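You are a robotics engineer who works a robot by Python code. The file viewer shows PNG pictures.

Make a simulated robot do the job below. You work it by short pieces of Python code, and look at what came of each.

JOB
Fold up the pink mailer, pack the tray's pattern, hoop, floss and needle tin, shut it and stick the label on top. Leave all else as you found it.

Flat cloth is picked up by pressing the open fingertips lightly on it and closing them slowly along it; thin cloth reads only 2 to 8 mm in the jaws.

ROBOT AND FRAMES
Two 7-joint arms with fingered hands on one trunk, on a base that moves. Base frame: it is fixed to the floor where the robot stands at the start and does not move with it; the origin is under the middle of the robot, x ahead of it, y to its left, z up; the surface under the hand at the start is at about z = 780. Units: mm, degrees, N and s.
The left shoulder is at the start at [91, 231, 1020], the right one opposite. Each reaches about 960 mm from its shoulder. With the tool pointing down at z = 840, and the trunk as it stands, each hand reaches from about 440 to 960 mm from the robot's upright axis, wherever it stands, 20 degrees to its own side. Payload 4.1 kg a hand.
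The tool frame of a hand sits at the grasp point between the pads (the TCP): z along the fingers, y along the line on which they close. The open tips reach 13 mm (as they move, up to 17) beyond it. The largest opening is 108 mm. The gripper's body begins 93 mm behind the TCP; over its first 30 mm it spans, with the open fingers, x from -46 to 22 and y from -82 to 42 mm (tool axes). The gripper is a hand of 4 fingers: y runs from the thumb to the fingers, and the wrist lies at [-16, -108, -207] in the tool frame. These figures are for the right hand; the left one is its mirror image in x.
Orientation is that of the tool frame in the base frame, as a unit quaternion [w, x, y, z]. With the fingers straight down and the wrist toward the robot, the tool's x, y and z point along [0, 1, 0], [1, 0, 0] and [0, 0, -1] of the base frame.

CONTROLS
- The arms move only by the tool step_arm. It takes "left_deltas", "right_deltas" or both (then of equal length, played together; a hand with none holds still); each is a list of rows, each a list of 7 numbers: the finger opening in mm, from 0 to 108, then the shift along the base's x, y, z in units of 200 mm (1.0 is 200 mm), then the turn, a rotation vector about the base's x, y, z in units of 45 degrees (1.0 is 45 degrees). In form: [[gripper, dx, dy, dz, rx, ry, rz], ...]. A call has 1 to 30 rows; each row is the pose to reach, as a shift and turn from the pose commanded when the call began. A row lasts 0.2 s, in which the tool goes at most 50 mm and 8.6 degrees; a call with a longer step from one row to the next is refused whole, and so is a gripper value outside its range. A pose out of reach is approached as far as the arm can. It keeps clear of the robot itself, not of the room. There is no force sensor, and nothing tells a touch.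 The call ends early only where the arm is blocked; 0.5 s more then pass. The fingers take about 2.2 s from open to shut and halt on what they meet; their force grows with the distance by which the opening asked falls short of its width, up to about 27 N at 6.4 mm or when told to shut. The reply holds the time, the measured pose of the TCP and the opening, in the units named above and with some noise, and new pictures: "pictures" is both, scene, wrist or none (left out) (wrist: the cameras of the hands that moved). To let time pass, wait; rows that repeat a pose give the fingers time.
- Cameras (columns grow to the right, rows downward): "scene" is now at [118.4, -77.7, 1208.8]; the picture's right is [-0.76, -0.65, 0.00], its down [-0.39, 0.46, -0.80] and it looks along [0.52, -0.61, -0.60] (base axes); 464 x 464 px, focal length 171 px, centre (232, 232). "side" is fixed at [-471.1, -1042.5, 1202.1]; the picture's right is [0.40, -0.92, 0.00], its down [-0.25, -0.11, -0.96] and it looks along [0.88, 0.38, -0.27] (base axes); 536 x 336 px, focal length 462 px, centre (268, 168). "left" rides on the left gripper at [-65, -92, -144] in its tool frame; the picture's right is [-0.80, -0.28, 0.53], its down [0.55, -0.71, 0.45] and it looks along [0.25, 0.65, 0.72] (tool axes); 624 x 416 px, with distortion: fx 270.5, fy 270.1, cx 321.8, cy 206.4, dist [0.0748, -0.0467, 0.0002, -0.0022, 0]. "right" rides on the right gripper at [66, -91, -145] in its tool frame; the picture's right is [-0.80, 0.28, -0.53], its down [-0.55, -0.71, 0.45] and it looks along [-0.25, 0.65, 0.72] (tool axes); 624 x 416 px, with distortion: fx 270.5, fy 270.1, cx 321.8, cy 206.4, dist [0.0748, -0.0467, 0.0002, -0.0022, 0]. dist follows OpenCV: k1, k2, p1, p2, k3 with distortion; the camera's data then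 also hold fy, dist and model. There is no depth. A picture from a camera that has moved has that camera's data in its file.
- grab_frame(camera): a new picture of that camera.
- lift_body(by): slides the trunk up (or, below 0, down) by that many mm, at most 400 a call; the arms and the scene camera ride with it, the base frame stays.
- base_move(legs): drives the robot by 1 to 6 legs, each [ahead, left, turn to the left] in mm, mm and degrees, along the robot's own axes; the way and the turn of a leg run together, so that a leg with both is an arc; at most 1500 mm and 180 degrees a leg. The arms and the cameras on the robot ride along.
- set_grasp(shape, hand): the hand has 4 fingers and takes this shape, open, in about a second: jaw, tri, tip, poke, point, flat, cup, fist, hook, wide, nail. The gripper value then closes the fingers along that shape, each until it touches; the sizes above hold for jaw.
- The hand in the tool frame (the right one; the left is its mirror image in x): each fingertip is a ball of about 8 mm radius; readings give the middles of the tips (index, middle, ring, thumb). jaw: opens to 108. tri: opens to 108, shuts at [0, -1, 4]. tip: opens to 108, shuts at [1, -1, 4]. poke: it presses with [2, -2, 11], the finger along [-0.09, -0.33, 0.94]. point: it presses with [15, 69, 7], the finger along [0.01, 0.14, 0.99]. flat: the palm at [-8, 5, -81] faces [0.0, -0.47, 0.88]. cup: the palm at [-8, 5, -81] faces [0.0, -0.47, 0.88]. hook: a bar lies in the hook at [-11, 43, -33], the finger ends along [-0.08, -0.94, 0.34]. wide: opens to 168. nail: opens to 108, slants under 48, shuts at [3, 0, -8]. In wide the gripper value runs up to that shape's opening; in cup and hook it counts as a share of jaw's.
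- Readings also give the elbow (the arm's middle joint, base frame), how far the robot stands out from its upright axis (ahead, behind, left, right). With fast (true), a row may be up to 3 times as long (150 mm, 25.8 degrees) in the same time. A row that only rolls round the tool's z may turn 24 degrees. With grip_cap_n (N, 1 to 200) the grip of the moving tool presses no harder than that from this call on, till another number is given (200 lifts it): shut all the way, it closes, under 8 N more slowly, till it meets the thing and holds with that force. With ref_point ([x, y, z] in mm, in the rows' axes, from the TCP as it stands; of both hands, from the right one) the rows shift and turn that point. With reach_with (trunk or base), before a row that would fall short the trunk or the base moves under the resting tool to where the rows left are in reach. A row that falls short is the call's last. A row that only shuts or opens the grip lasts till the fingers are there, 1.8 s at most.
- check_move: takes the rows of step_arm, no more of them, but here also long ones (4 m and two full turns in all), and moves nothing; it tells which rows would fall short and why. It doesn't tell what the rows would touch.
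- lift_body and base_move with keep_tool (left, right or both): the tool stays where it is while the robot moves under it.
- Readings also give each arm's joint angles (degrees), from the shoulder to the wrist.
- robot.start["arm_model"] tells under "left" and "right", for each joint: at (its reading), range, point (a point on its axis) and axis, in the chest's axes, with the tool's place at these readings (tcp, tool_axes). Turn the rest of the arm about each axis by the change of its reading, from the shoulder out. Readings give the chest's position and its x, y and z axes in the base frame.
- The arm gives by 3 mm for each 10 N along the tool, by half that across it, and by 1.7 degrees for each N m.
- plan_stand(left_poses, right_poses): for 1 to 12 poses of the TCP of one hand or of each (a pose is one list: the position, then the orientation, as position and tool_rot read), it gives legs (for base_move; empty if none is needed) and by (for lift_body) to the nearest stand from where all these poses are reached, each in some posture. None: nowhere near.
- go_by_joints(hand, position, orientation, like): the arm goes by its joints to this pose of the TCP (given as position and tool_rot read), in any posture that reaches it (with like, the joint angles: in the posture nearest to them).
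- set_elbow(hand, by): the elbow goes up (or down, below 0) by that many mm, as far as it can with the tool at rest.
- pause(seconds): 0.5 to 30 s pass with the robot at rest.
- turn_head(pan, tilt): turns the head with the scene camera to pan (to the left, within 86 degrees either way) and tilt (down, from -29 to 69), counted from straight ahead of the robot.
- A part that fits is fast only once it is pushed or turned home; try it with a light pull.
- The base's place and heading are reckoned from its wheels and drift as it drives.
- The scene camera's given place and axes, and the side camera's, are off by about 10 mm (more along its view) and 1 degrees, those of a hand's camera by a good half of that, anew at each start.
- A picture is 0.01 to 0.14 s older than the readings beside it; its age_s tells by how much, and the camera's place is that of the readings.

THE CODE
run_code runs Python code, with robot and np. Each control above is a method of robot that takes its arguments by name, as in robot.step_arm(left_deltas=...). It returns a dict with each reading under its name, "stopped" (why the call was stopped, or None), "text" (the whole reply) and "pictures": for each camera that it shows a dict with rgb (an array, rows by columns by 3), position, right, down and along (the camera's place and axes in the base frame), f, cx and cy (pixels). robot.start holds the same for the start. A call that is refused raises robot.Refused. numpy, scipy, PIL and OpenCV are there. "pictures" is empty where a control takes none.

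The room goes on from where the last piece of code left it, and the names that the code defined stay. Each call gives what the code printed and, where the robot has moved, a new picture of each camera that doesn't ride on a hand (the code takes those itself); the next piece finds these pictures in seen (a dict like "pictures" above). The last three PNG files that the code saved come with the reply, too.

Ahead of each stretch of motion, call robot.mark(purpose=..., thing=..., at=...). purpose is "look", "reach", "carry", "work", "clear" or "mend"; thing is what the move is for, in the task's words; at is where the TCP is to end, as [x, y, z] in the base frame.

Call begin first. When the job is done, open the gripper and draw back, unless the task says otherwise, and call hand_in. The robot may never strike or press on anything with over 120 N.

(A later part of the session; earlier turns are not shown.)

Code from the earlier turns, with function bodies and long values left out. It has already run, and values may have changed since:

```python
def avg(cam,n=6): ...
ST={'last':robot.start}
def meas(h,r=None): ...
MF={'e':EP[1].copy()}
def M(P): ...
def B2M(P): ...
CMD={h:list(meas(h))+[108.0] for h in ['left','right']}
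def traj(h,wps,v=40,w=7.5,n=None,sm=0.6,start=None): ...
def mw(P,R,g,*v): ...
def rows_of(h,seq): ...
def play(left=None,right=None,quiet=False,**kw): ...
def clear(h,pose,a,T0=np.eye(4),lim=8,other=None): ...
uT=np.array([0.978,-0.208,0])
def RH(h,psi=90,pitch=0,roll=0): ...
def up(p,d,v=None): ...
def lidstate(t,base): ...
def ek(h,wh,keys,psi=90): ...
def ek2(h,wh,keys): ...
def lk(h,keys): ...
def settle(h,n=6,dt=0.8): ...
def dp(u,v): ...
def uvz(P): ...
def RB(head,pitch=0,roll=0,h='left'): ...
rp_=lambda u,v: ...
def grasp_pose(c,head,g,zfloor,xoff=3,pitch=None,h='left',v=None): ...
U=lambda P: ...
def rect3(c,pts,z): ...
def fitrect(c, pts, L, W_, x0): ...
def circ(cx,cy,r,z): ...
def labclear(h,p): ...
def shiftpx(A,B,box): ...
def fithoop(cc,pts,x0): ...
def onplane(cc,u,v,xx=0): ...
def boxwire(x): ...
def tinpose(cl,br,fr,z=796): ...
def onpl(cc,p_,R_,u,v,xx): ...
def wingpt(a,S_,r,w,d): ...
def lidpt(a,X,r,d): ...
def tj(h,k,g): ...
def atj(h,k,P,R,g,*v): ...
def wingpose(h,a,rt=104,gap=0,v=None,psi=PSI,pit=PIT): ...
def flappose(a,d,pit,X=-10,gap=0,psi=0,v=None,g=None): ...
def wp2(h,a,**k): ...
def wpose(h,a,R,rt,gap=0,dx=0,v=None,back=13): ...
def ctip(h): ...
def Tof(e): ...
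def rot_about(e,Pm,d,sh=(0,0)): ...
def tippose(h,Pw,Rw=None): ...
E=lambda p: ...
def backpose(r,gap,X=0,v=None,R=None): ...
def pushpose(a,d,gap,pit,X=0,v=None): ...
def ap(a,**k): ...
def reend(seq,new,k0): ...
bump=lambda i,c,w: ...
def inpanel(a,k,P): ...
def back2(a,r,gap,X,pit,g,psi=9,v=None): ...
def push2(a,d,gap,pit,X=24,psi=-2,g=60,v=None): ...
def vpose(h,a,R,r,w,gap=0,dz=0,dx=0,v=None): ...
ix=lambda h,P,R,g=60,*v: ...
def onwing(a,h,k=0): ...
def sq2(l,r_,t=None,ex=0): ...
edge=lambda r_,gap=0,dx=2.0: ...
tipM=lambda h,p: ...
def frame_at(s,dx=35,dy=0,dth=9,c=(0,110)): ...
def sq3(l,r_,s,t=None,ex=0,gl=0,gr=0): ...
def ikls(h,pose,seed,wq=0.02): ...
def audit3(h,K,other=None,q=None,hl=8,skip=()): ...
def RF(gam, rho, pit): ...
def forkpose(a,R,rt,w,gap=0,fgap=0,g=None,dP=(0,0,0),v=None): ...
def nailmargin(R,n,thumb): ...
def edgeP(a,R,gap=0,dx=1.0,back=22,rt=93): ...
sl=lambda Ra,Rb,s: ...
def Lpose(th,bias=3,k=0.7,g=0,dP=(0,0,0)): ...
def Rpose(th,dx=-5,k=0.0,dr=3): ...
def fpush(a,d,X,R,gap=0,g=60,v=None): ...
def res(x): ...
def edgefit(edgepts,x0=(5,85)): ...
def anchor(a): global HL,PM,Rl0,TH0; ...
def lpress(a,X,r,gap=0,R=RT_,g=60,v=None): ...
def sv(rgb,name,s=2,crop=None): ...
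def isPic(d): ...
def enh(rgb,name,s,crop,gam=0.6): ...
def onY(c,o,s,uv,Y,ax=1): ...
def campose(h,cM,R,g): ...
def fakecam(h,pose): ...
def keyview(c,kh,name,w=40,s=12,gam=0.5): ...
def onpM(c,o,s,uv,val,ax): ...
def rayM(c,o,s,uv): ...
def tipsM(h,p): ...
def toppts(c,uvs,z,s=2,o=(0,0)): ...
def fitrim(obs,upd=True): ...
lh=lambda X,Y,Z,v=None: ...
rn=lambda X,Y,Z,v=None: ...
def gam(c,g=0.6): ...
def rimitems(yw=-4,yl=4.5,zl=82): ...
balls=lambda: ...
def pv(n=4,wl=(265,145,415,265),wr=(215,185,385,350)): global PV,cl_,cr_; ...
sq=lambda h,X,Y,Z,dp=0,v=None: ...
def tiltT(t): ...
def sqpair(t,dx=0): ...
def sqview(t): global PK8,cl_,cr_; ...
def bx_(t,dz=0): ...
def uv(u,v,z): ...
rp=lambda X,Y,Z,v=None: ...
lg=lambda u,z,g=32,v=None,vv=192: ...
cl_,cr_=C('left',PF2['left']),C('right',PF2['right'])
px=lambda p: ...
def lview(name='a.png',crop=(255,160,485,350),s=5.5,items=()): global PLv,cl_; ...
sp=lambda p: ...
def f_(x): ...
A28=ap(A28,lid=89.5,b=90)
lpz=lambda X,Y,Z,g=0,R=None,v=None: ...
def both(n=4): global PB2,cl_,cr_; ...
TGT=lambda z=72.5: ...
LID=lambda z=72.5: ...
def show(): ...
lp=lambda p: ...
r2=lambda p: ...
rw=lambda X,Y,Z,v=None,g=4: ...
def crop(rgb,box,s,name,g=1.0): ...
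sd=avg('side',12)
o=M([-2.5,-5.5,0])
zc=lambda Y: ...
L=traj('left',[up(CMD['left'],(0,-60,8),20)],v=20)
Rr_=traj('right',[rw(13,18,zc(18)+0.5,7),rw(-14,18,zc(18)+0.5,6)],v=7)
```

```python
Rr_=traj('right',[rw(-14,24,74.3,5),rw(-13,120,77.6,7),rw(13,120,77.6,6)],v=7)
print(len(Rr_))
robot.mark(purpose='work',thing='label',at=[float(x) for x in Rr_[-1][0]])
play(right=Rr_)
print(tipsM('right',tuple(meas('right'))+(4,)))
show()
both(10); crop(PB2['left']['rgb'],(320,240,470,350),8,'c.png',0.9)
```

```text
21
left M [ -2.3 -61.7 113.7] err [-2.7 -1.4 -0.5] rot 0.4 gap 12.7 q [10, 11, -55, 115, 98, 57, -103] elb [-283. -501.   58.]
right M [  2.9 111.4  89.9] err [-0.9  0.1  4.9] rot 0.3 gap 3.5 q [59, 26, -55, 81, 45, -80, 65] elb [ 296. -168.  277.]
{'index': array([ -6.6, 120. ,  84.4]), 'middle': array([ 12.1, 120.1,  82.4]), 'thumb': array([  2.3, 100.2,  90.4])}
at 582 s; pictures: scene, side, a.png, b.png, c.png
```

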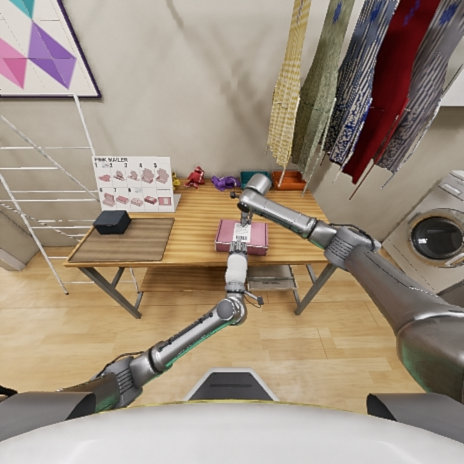

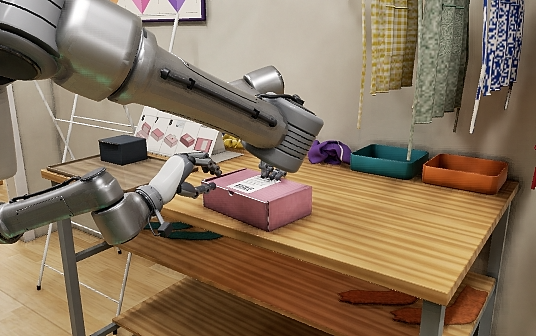

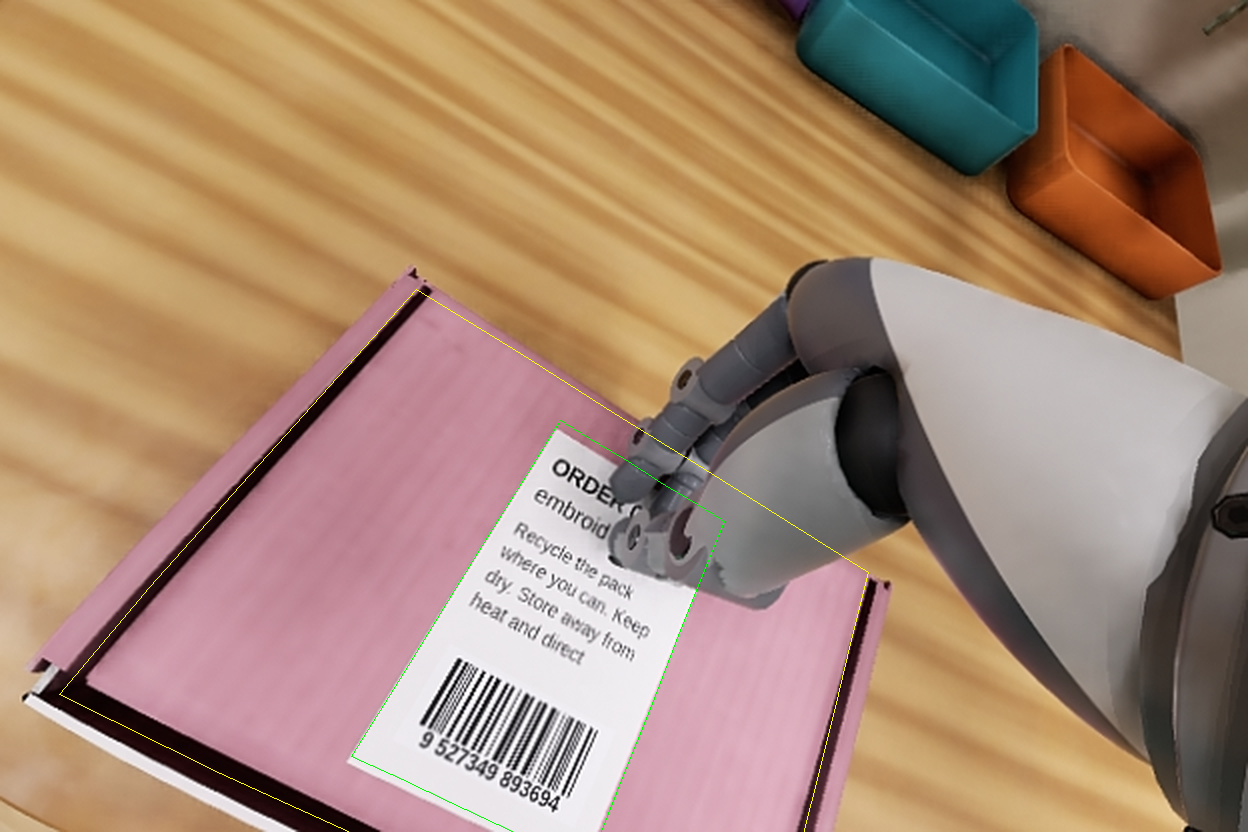

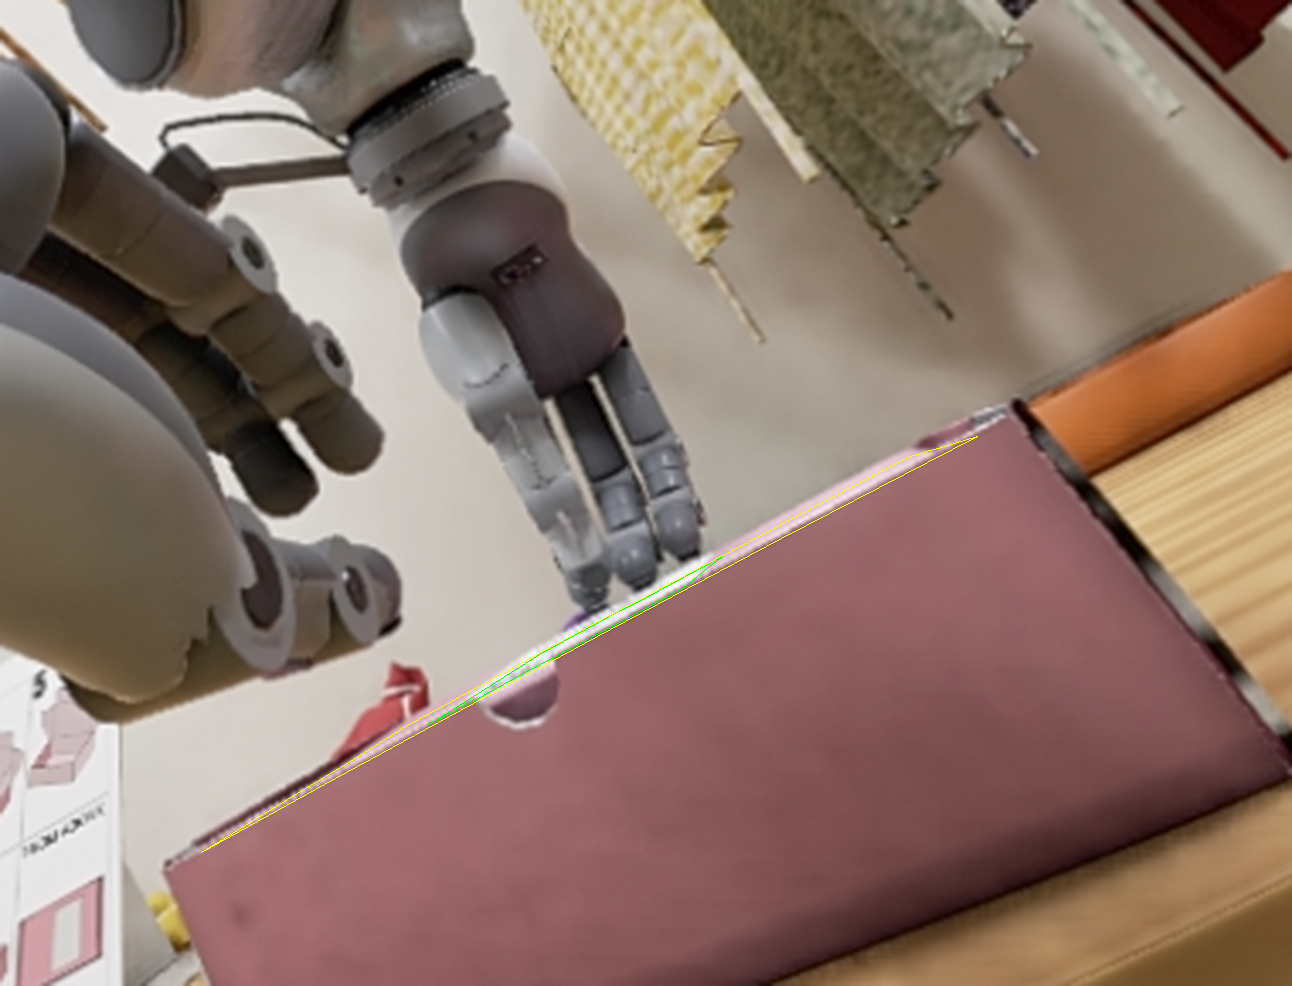

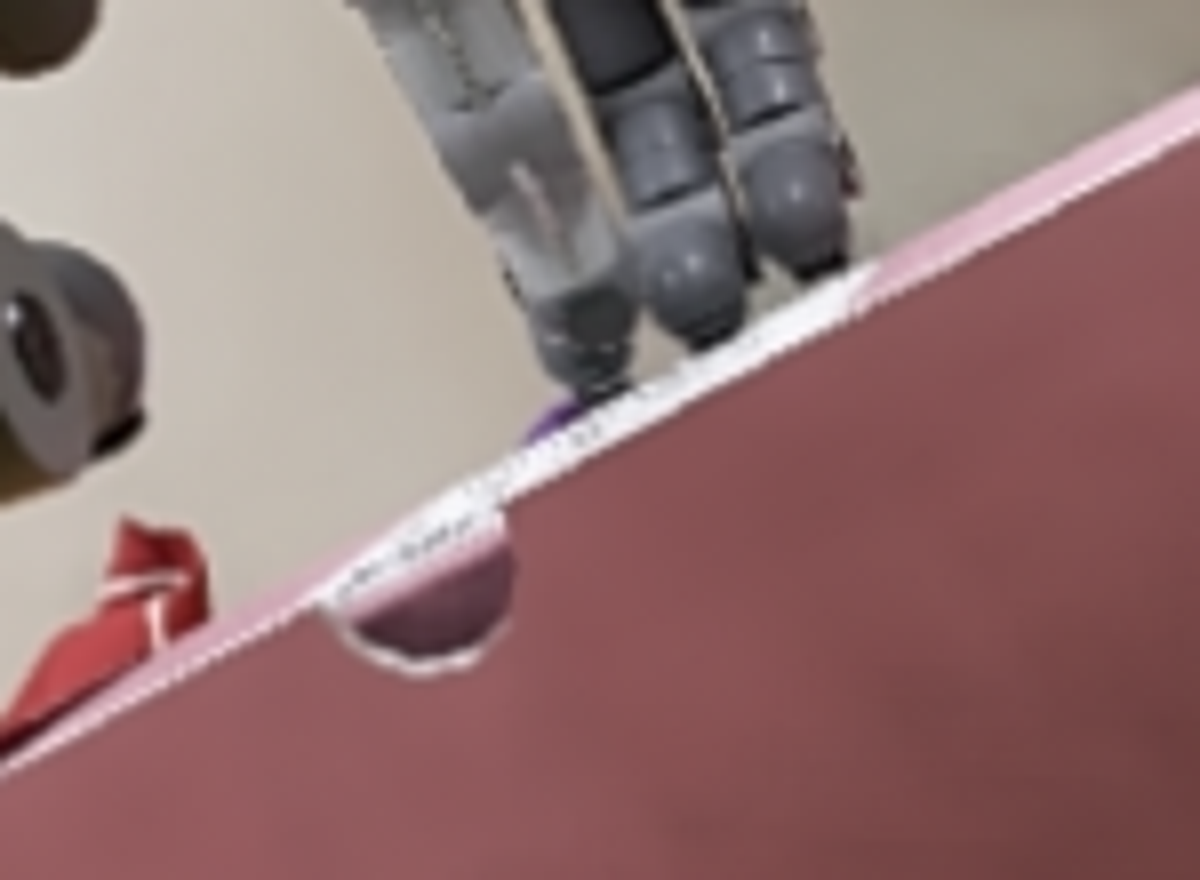

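```python
Rr_=traj('right',[rw(13,119,92,10),rw(20,105,135,25)],v=25)
print(len(Rr_))
robot.mark(purpose='clear',thing='label',at=[float(x) for x in Rr_[-1][0]])
play(right=Rr_)
both(12); crop(PB2['left']['rgb'],(320,240,470,350),8,'c.png',1.1)
crop(PB2['right']['rgb'],(60,100,480,416),3,'a.png',1.0)
sd=avg('side',12); crop(sd['rgb'],(190,155,320,240),10,'b.png',0.9)
```

```text
5
left M [ -1.7 -61.6 113.6] err [-2.1 -1.3 -0.6] rot 0.4 gap 12.7 q [10, 11, -55, 115, 98, 57, -103] elb [-283. -501.   58.]
right M [ 12.9  95.5 142.2] err [ 2.1 -0.9 -0.2] rot 0.3 gap 3.1 q [60, 30, -52, 89, 48, -87, 67] elb [ 318. -163.  297.]
at 584 s; pictures: scene, side, c.png, a.png, b.png
```

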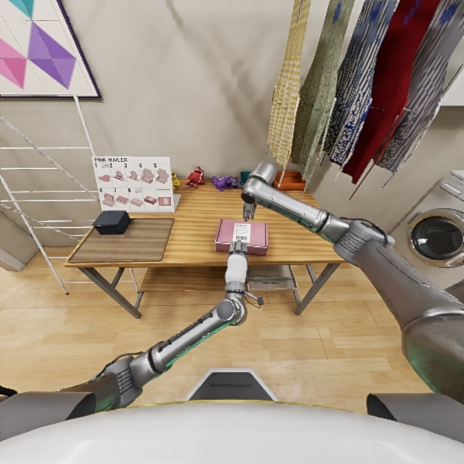

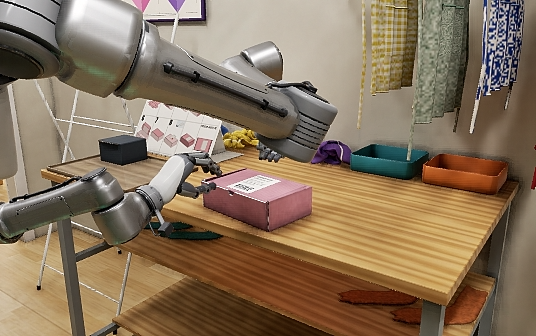

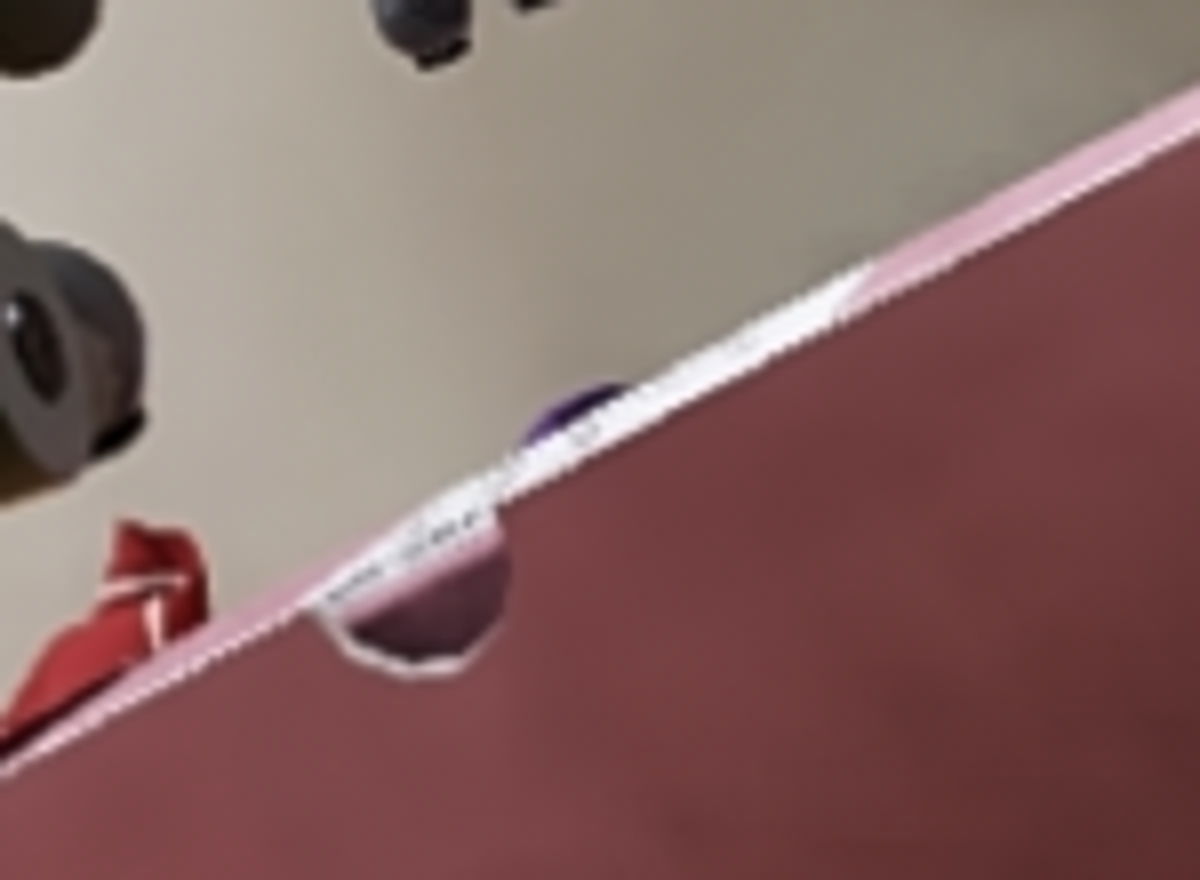

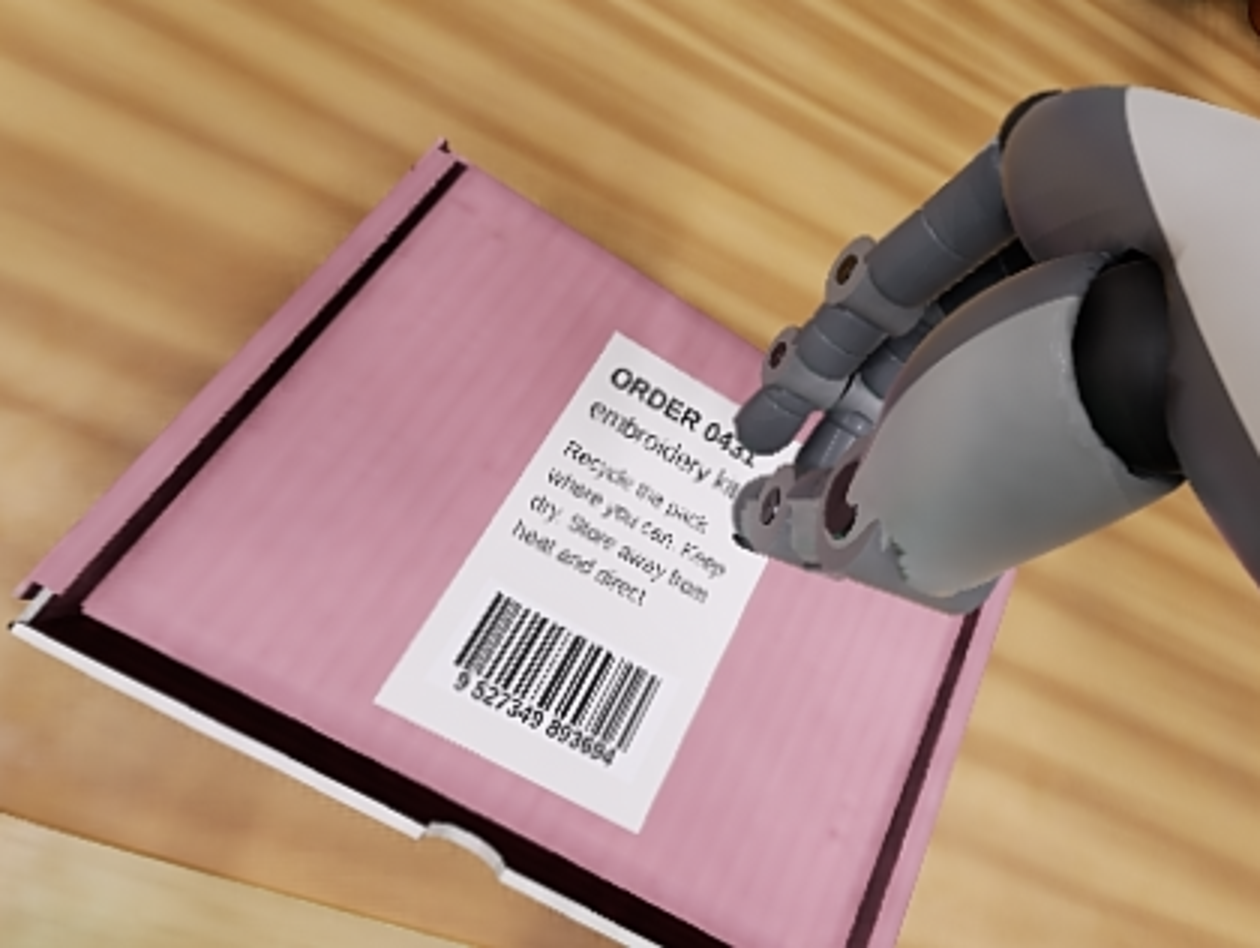

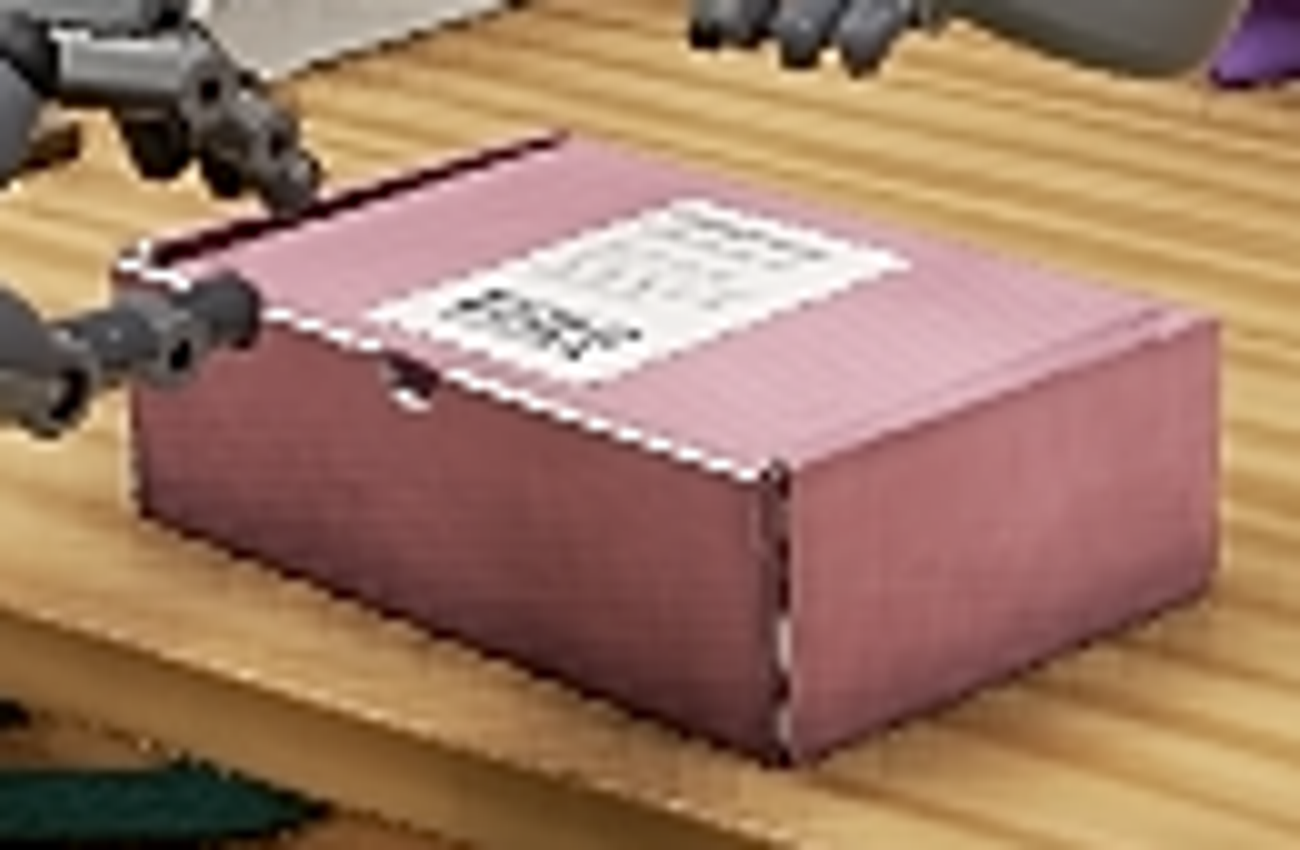

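```python
wR=[mw((130,-50,205),RH('right',8,5,6),108)]
wL=[mw((-110,-105,180),RH('left',5,50),108)]
PR=traj('right',wR,v=22); PL=traj('left',wL,v=14,n=len(PR))
print(len(PR),len(PL))
audit3('right',[(p,A28) for p in PR[1::2]+[PR[-1]]],hl=25)
audit3('left',[(p,A28) for p in PL[1::2]+[PL[-1]]],hl=25)
print([{k:v for k,v in clear('right',a,A28,lim=40,other=b).items() if k.startswith('OTHER')} for a,b in zip(PR,PL)])
print(robot.check_move(left_deltas=rows_of('left',PL),right_deltas=rows_of('right',PR))['text'][:400])
```

```text
11 11
[ 28.  75. 151.] 19 [58, 33, -52, 97, 46, -88, 69]  {} {}
[ 52.  46. 164.] 40 [54, 38, -51, 109, 42, -89, 71]  {} {}
[ 76.  16. 177.] 61 [50, 43, -50, 119, 39, -90, 73]  {} {}
[101. -14. 190.] 83 [46, 48, -48, 128, 36, -90, 74]  {} {}
[124. -42. 202.] 104 [42, 52, -47, 136, 32, -90, 75]  {} {}
[130. -50. 205.] 108 [41, 53, -46, 138, 31, -90, 75]  {} {}
[-16. -67. 124.] 28 [10, 15, -53, 120, 106, 56, -108]  {} {}
[-38. -76. 137.] 47 [11, 20, -50, 127, 118, 57, -115]  {} {}
[-60. -85. 150.] 66 [12, 25, -48, 133, 129, 60, -120]  {} {}
[-83. -94. 164.] 85 [14, 30, -45, 138, 141, 63, -123]  {} {}
[-104. -103.  177.] 104 [16, 35, -41, 142, 152, 67, -125]  {} {}
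[-110. -105.  180.] 108 [11, 32, -34, 142, 157, 62, -133]  {} {}
[{}, {}, {}, {}, {}, {}, {}, {}, {}, {}, {}]
every row is in reach
left fingertips at the last pose, as now bent (base frame): [[383.0, -437.0, 970.0], [391.0, -421.0, 969.0], [395.0, -403.0, 972.0], [368.0, -421.0, 946.0]]
right fingertips at the last pose, as now bent (base frame): [[357.0, -663.0, 982.0], [354.0, -681.0, 981.0], [350.0, -700.0, 983.0], [335.0, -667.0, 982.0]]
at 584 s; pictures: scene, side
```

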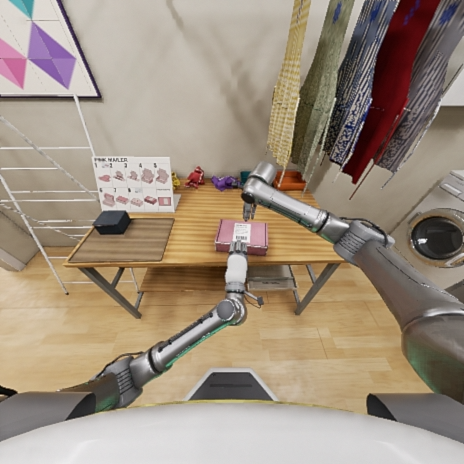

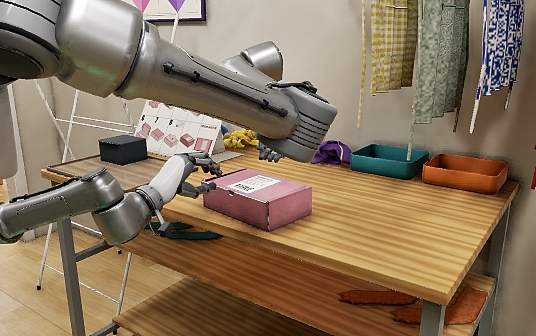

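```python
wR=[mw((115,-10,205),RH('right',6,0,6),108)]
wL=[mw((-105,-90,175),RH('left',0,64),108)]
PR=traj('right',wR,v=20); PL=traj('left',wL,v=14,n=len(PR))
audit3('right',[(PR[-1],A28)],hl=25); audit3('left',[(p,A28) for p in PL[2::3]+[PL[-1]]],hl=25)
robot.mark(purpose='clear',thing='pink mailer',at=[float(x) for x in PR[-1][0]])
play(left=PL,right=PR)
both(10)
crop(PB2['right']['rgb'],(0,0,624,416),2,'a.png',1.0)
sc=avg('scene',12); crop(sc['rgb'],(50,130,370,290),4,'b.png',1.0)
crop(robot.start['pictures']['side']['rgb'],(0,0,536,336),2,'c.png',1.0)
```

```text
[115. -10. 205.] 108 [46, 49, -45, 128, 38, -92, 73]  {} {}
[-25. -68. 129.] 37 [10, 16, -52, 121, 104, 56, -107]  {} {}
[-58. -77. 148.] 66 [10, 21, -50, 128, 113, 56, -111]  {} {}
[-90. -86. 166.] 95 [10, 27, -47, 134, 122, 57, -114]  {} {}
[-105.  -90.  175.] 108 [10, 30, -45, 137, 126, 58, -115]  {} {}
left M [-105.3  -90.3  172.9] err [-0.3 -0.3 -2.1] rot 0.5 gap 60.3 q [9, 30, -44, 137, 125, 57, -115] elb [-402. -514.   95.]
right M [117.9 -10.1 205.7] err [ 2.9 -0.1  0.7] rot 0.4 gap 50.1 q [46, 50, -45, 129, 39, -91, 74] elb [ 465. -235.  288.]
at 587 s; pictures: scene, side, a.png, b.png, c.png
```

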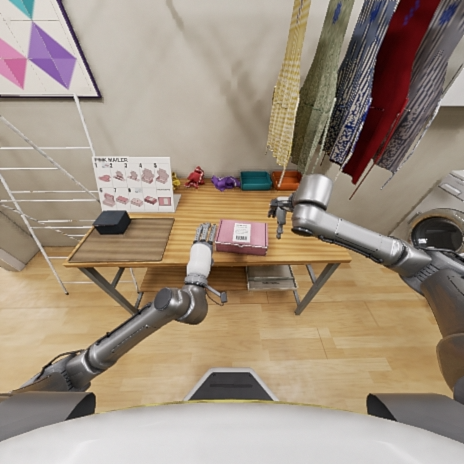

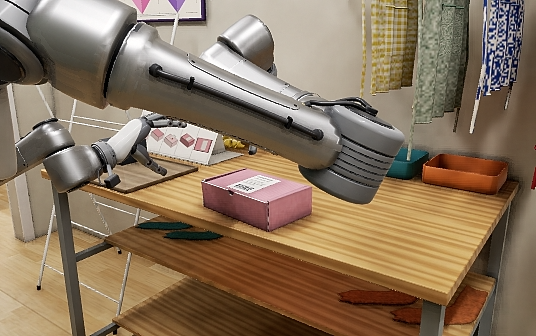

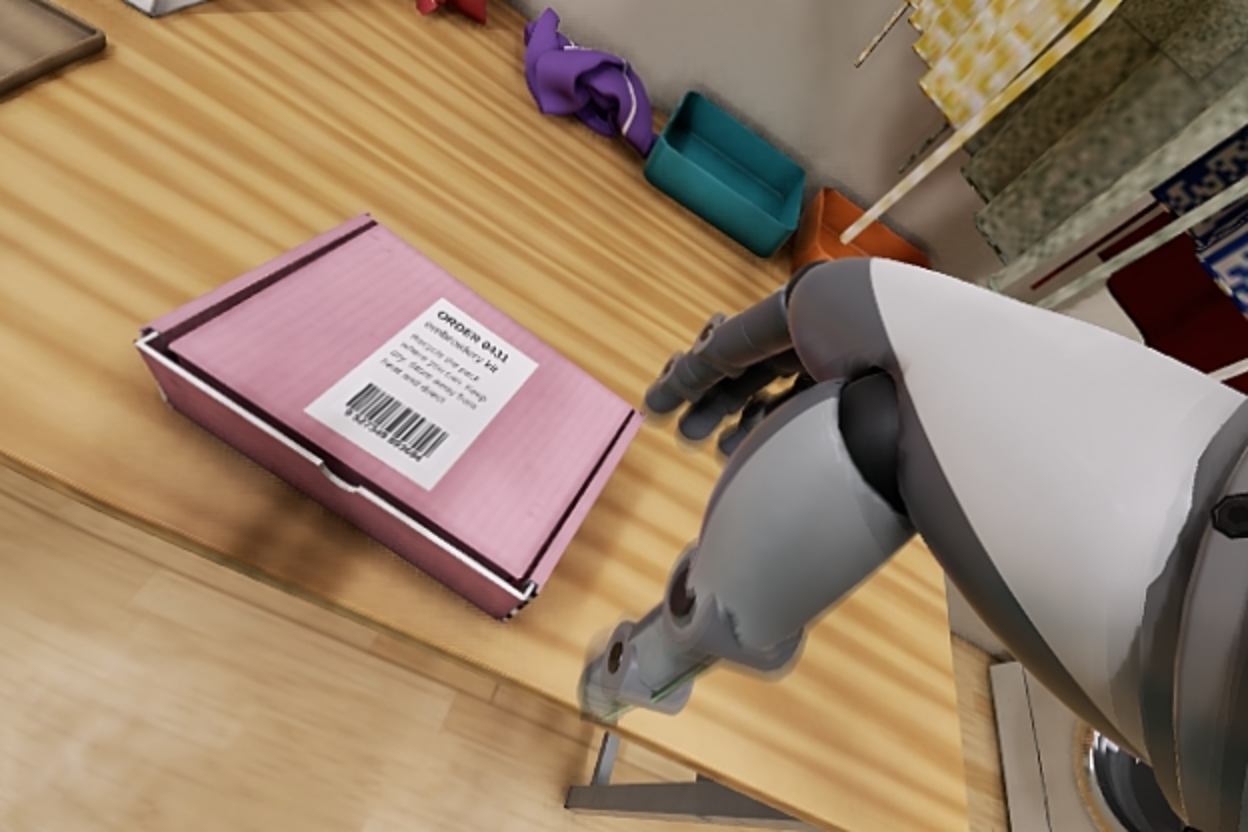

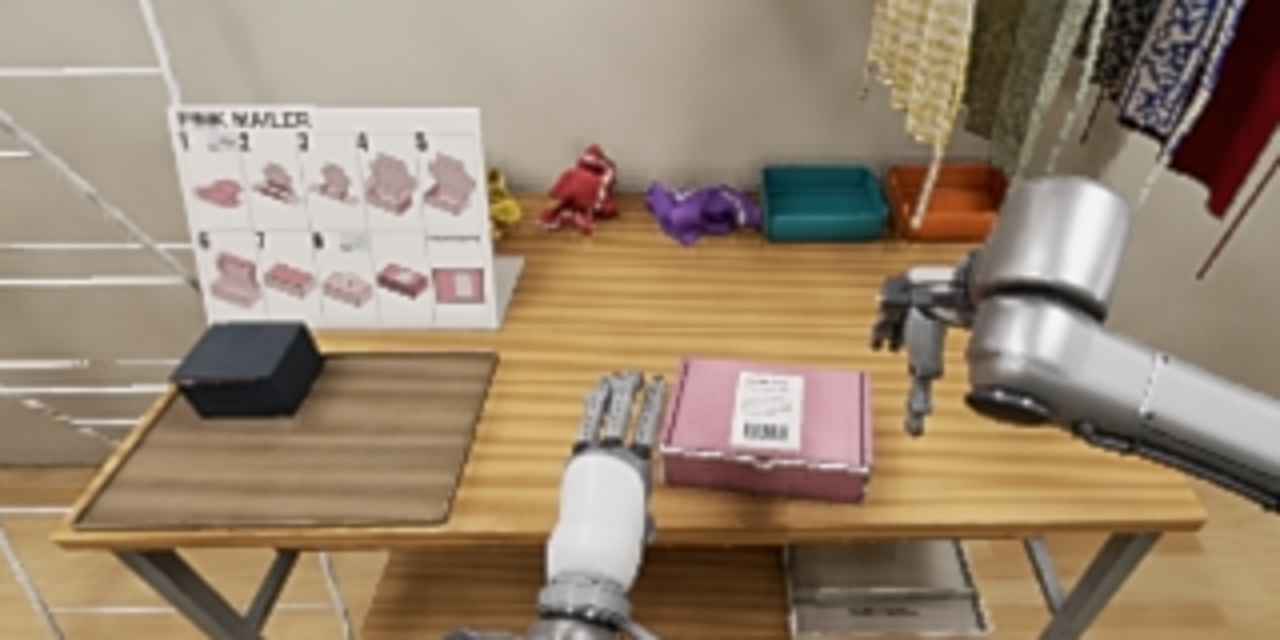

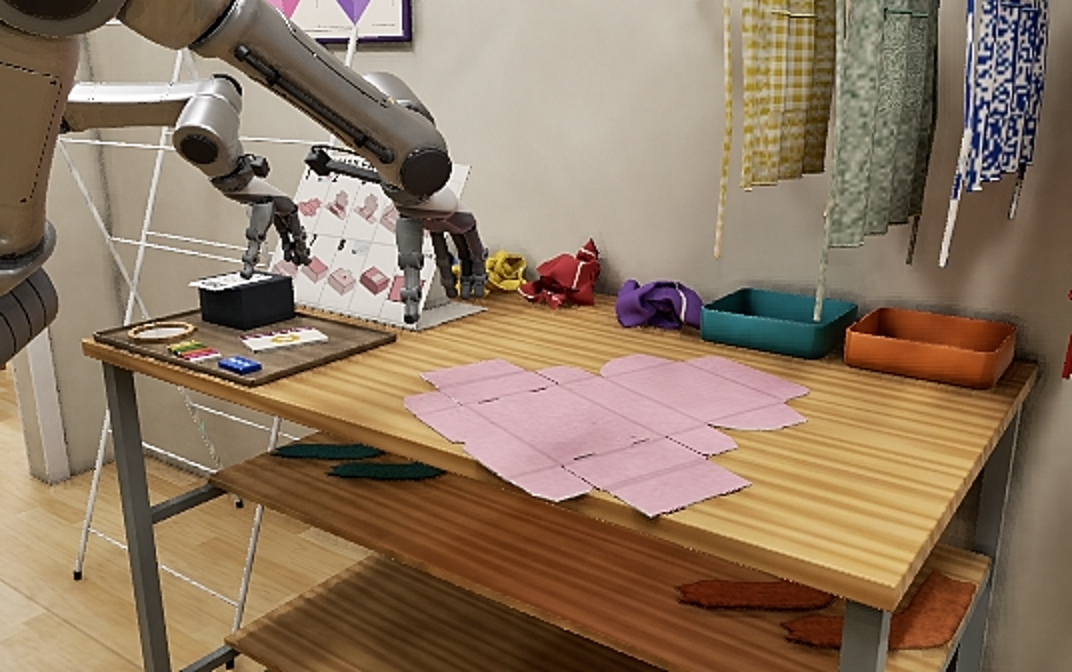

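```python
r=robot.pause(seconds=2); ST['last']=r
print(r['left_finger_gap'],r['right_finger_gap'])
both(12)
crop(PB2['left']['rgb'],(0,0,624,416),2,'a.png',0.9)
sc=avg('scene',24); crop(sc['rgb'],(125,180,185,215),18,'b.png',1.2)
crop(PB2['right']['rgb'],(50,90,340,320),4,'c.png',1.0)
```

```text
103.3 105.4
at 589 s; pictures: scene, side, a.png, b.png, c.png
```

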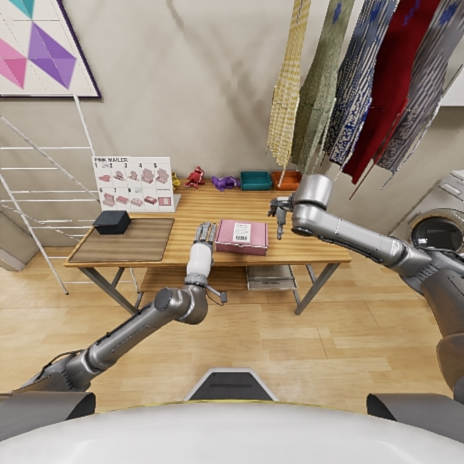

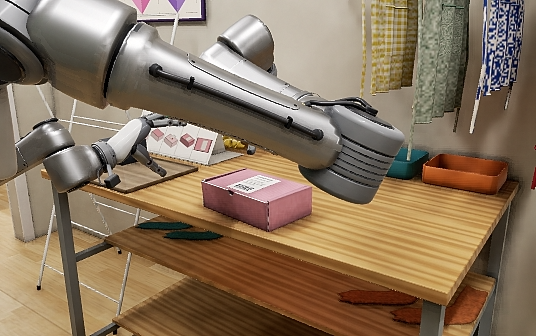

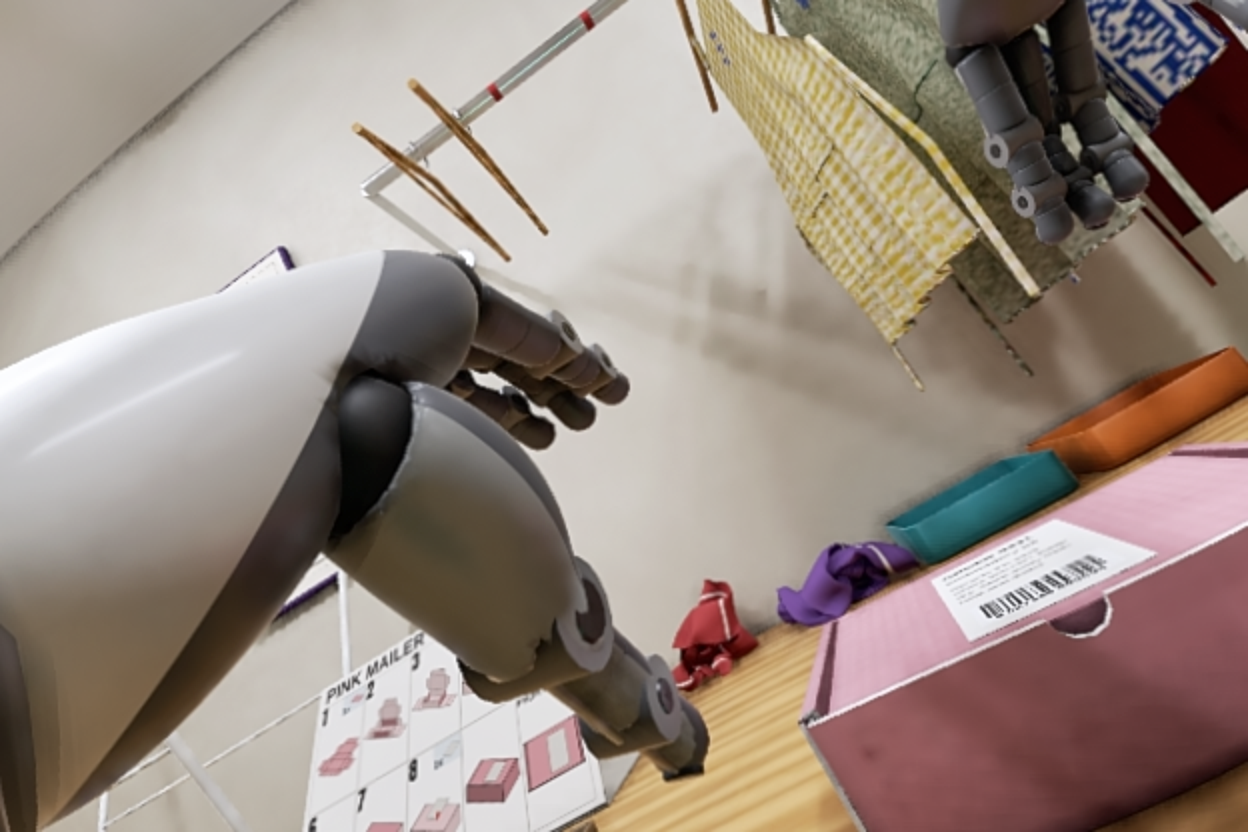

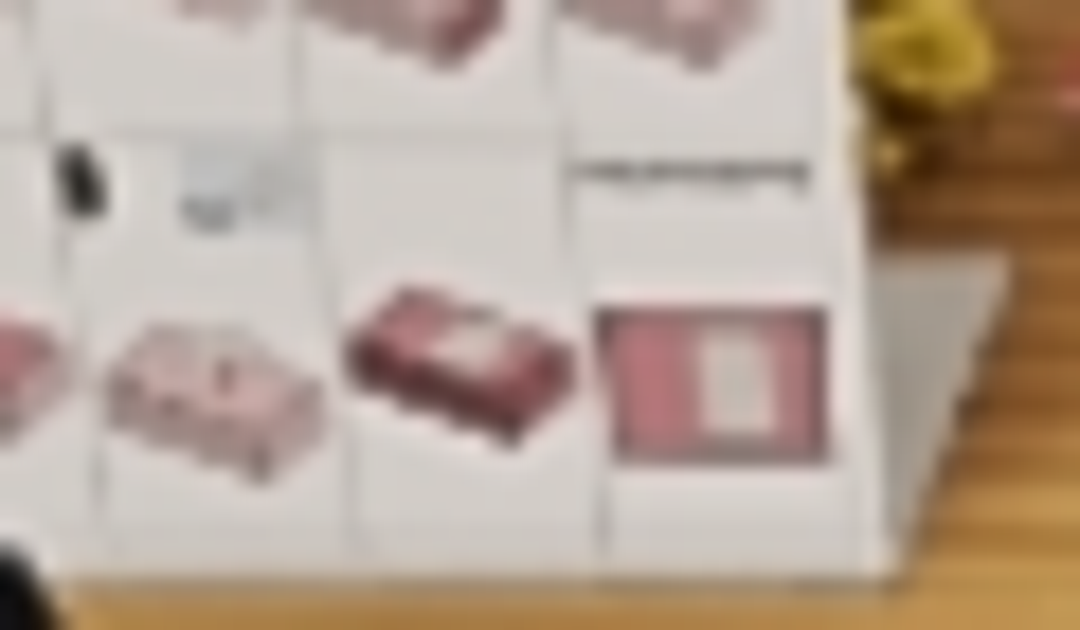

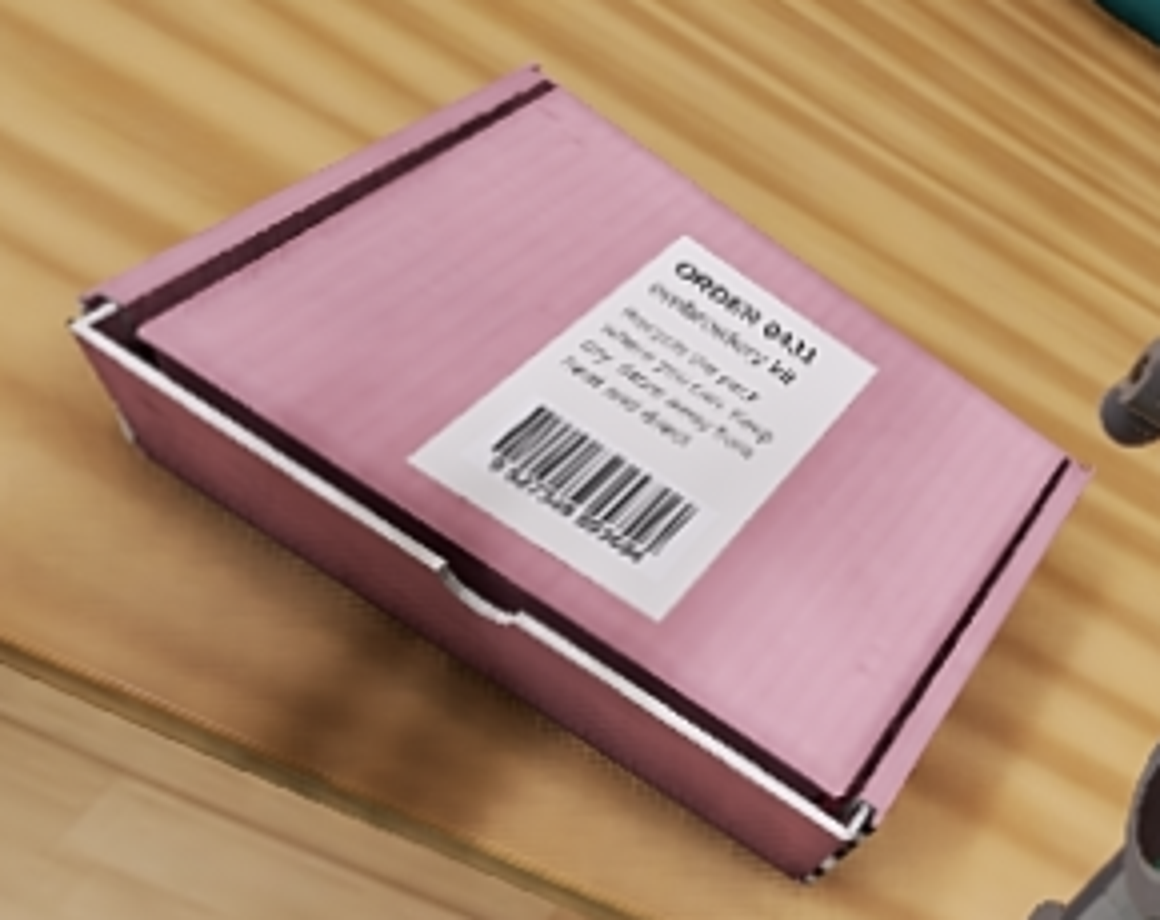

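```python
cl=avg('left',30); crop(cl['rgb'],(195,340,315,416),10,'a.png',1.1)
o=(50,90)
for nm,b,z in [('labFL',(685,236),73),('labFR',(878,370),73),('labNR',(660,620),71.5),('labNL',(407,460),71.5),('lidFL',(140,328),71),('lidFR',(838,798),71),('lidBL',(556,85),73),('lidBR',(1062,462),73),('footFR',(808,882),0)]:
    P=onY(cr_,o,4,b,z,2); print(nm,P, round(float(M(P)@uT),1))
```

```text
labFL [-37.3 128.5  73. ] 676.7
labFR [ 37.9 128.5  73. ] 666.9
labNR [37.3 15.  71.5] 554.5
labNL [-37.5  15.   71.5] 564.2
lidFL [-103.4    7.1   71. ] 565.0
lidFR [103.2   0.8  71. ] 531.8
lidBL [-102.2  150.5   73. ] 707.0
lidBR [107.7 142.1  73. ] 671.3
footFR [115.6   1.4   0. ] 530.8
at 589 s; pictures: a.png
```

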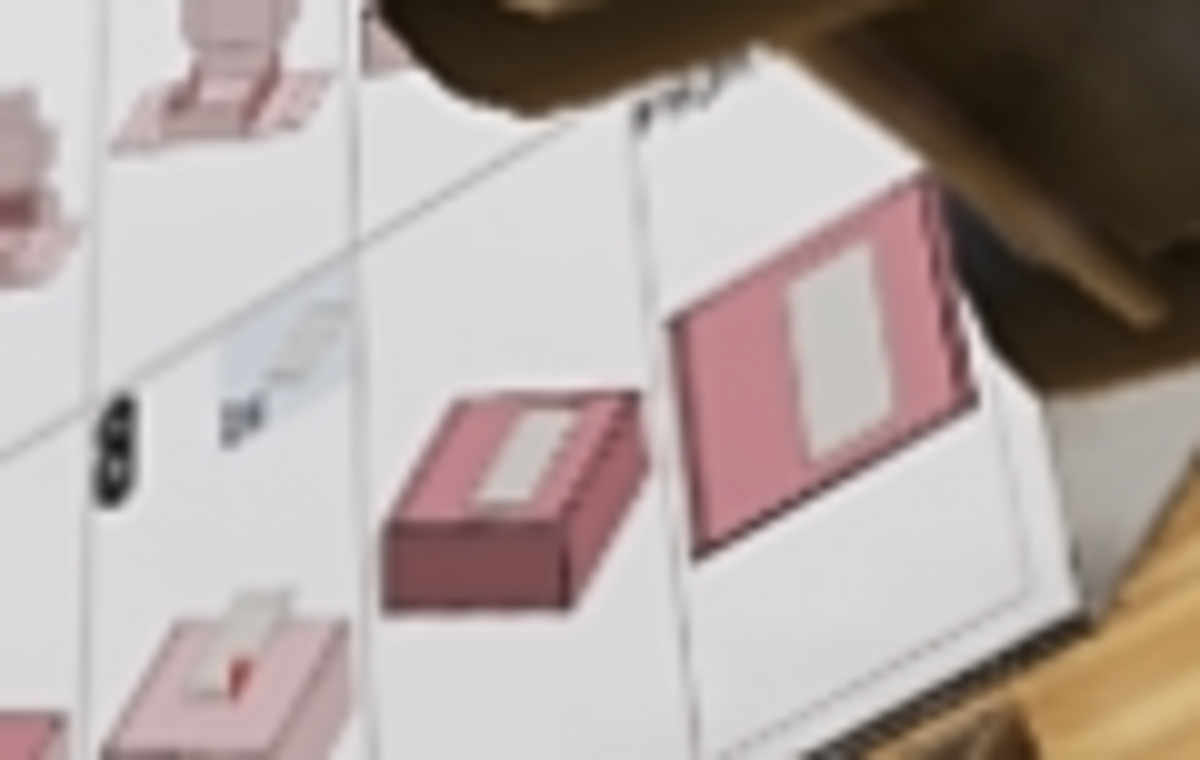

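Request:
hand_in()

```text
Handed in.
```

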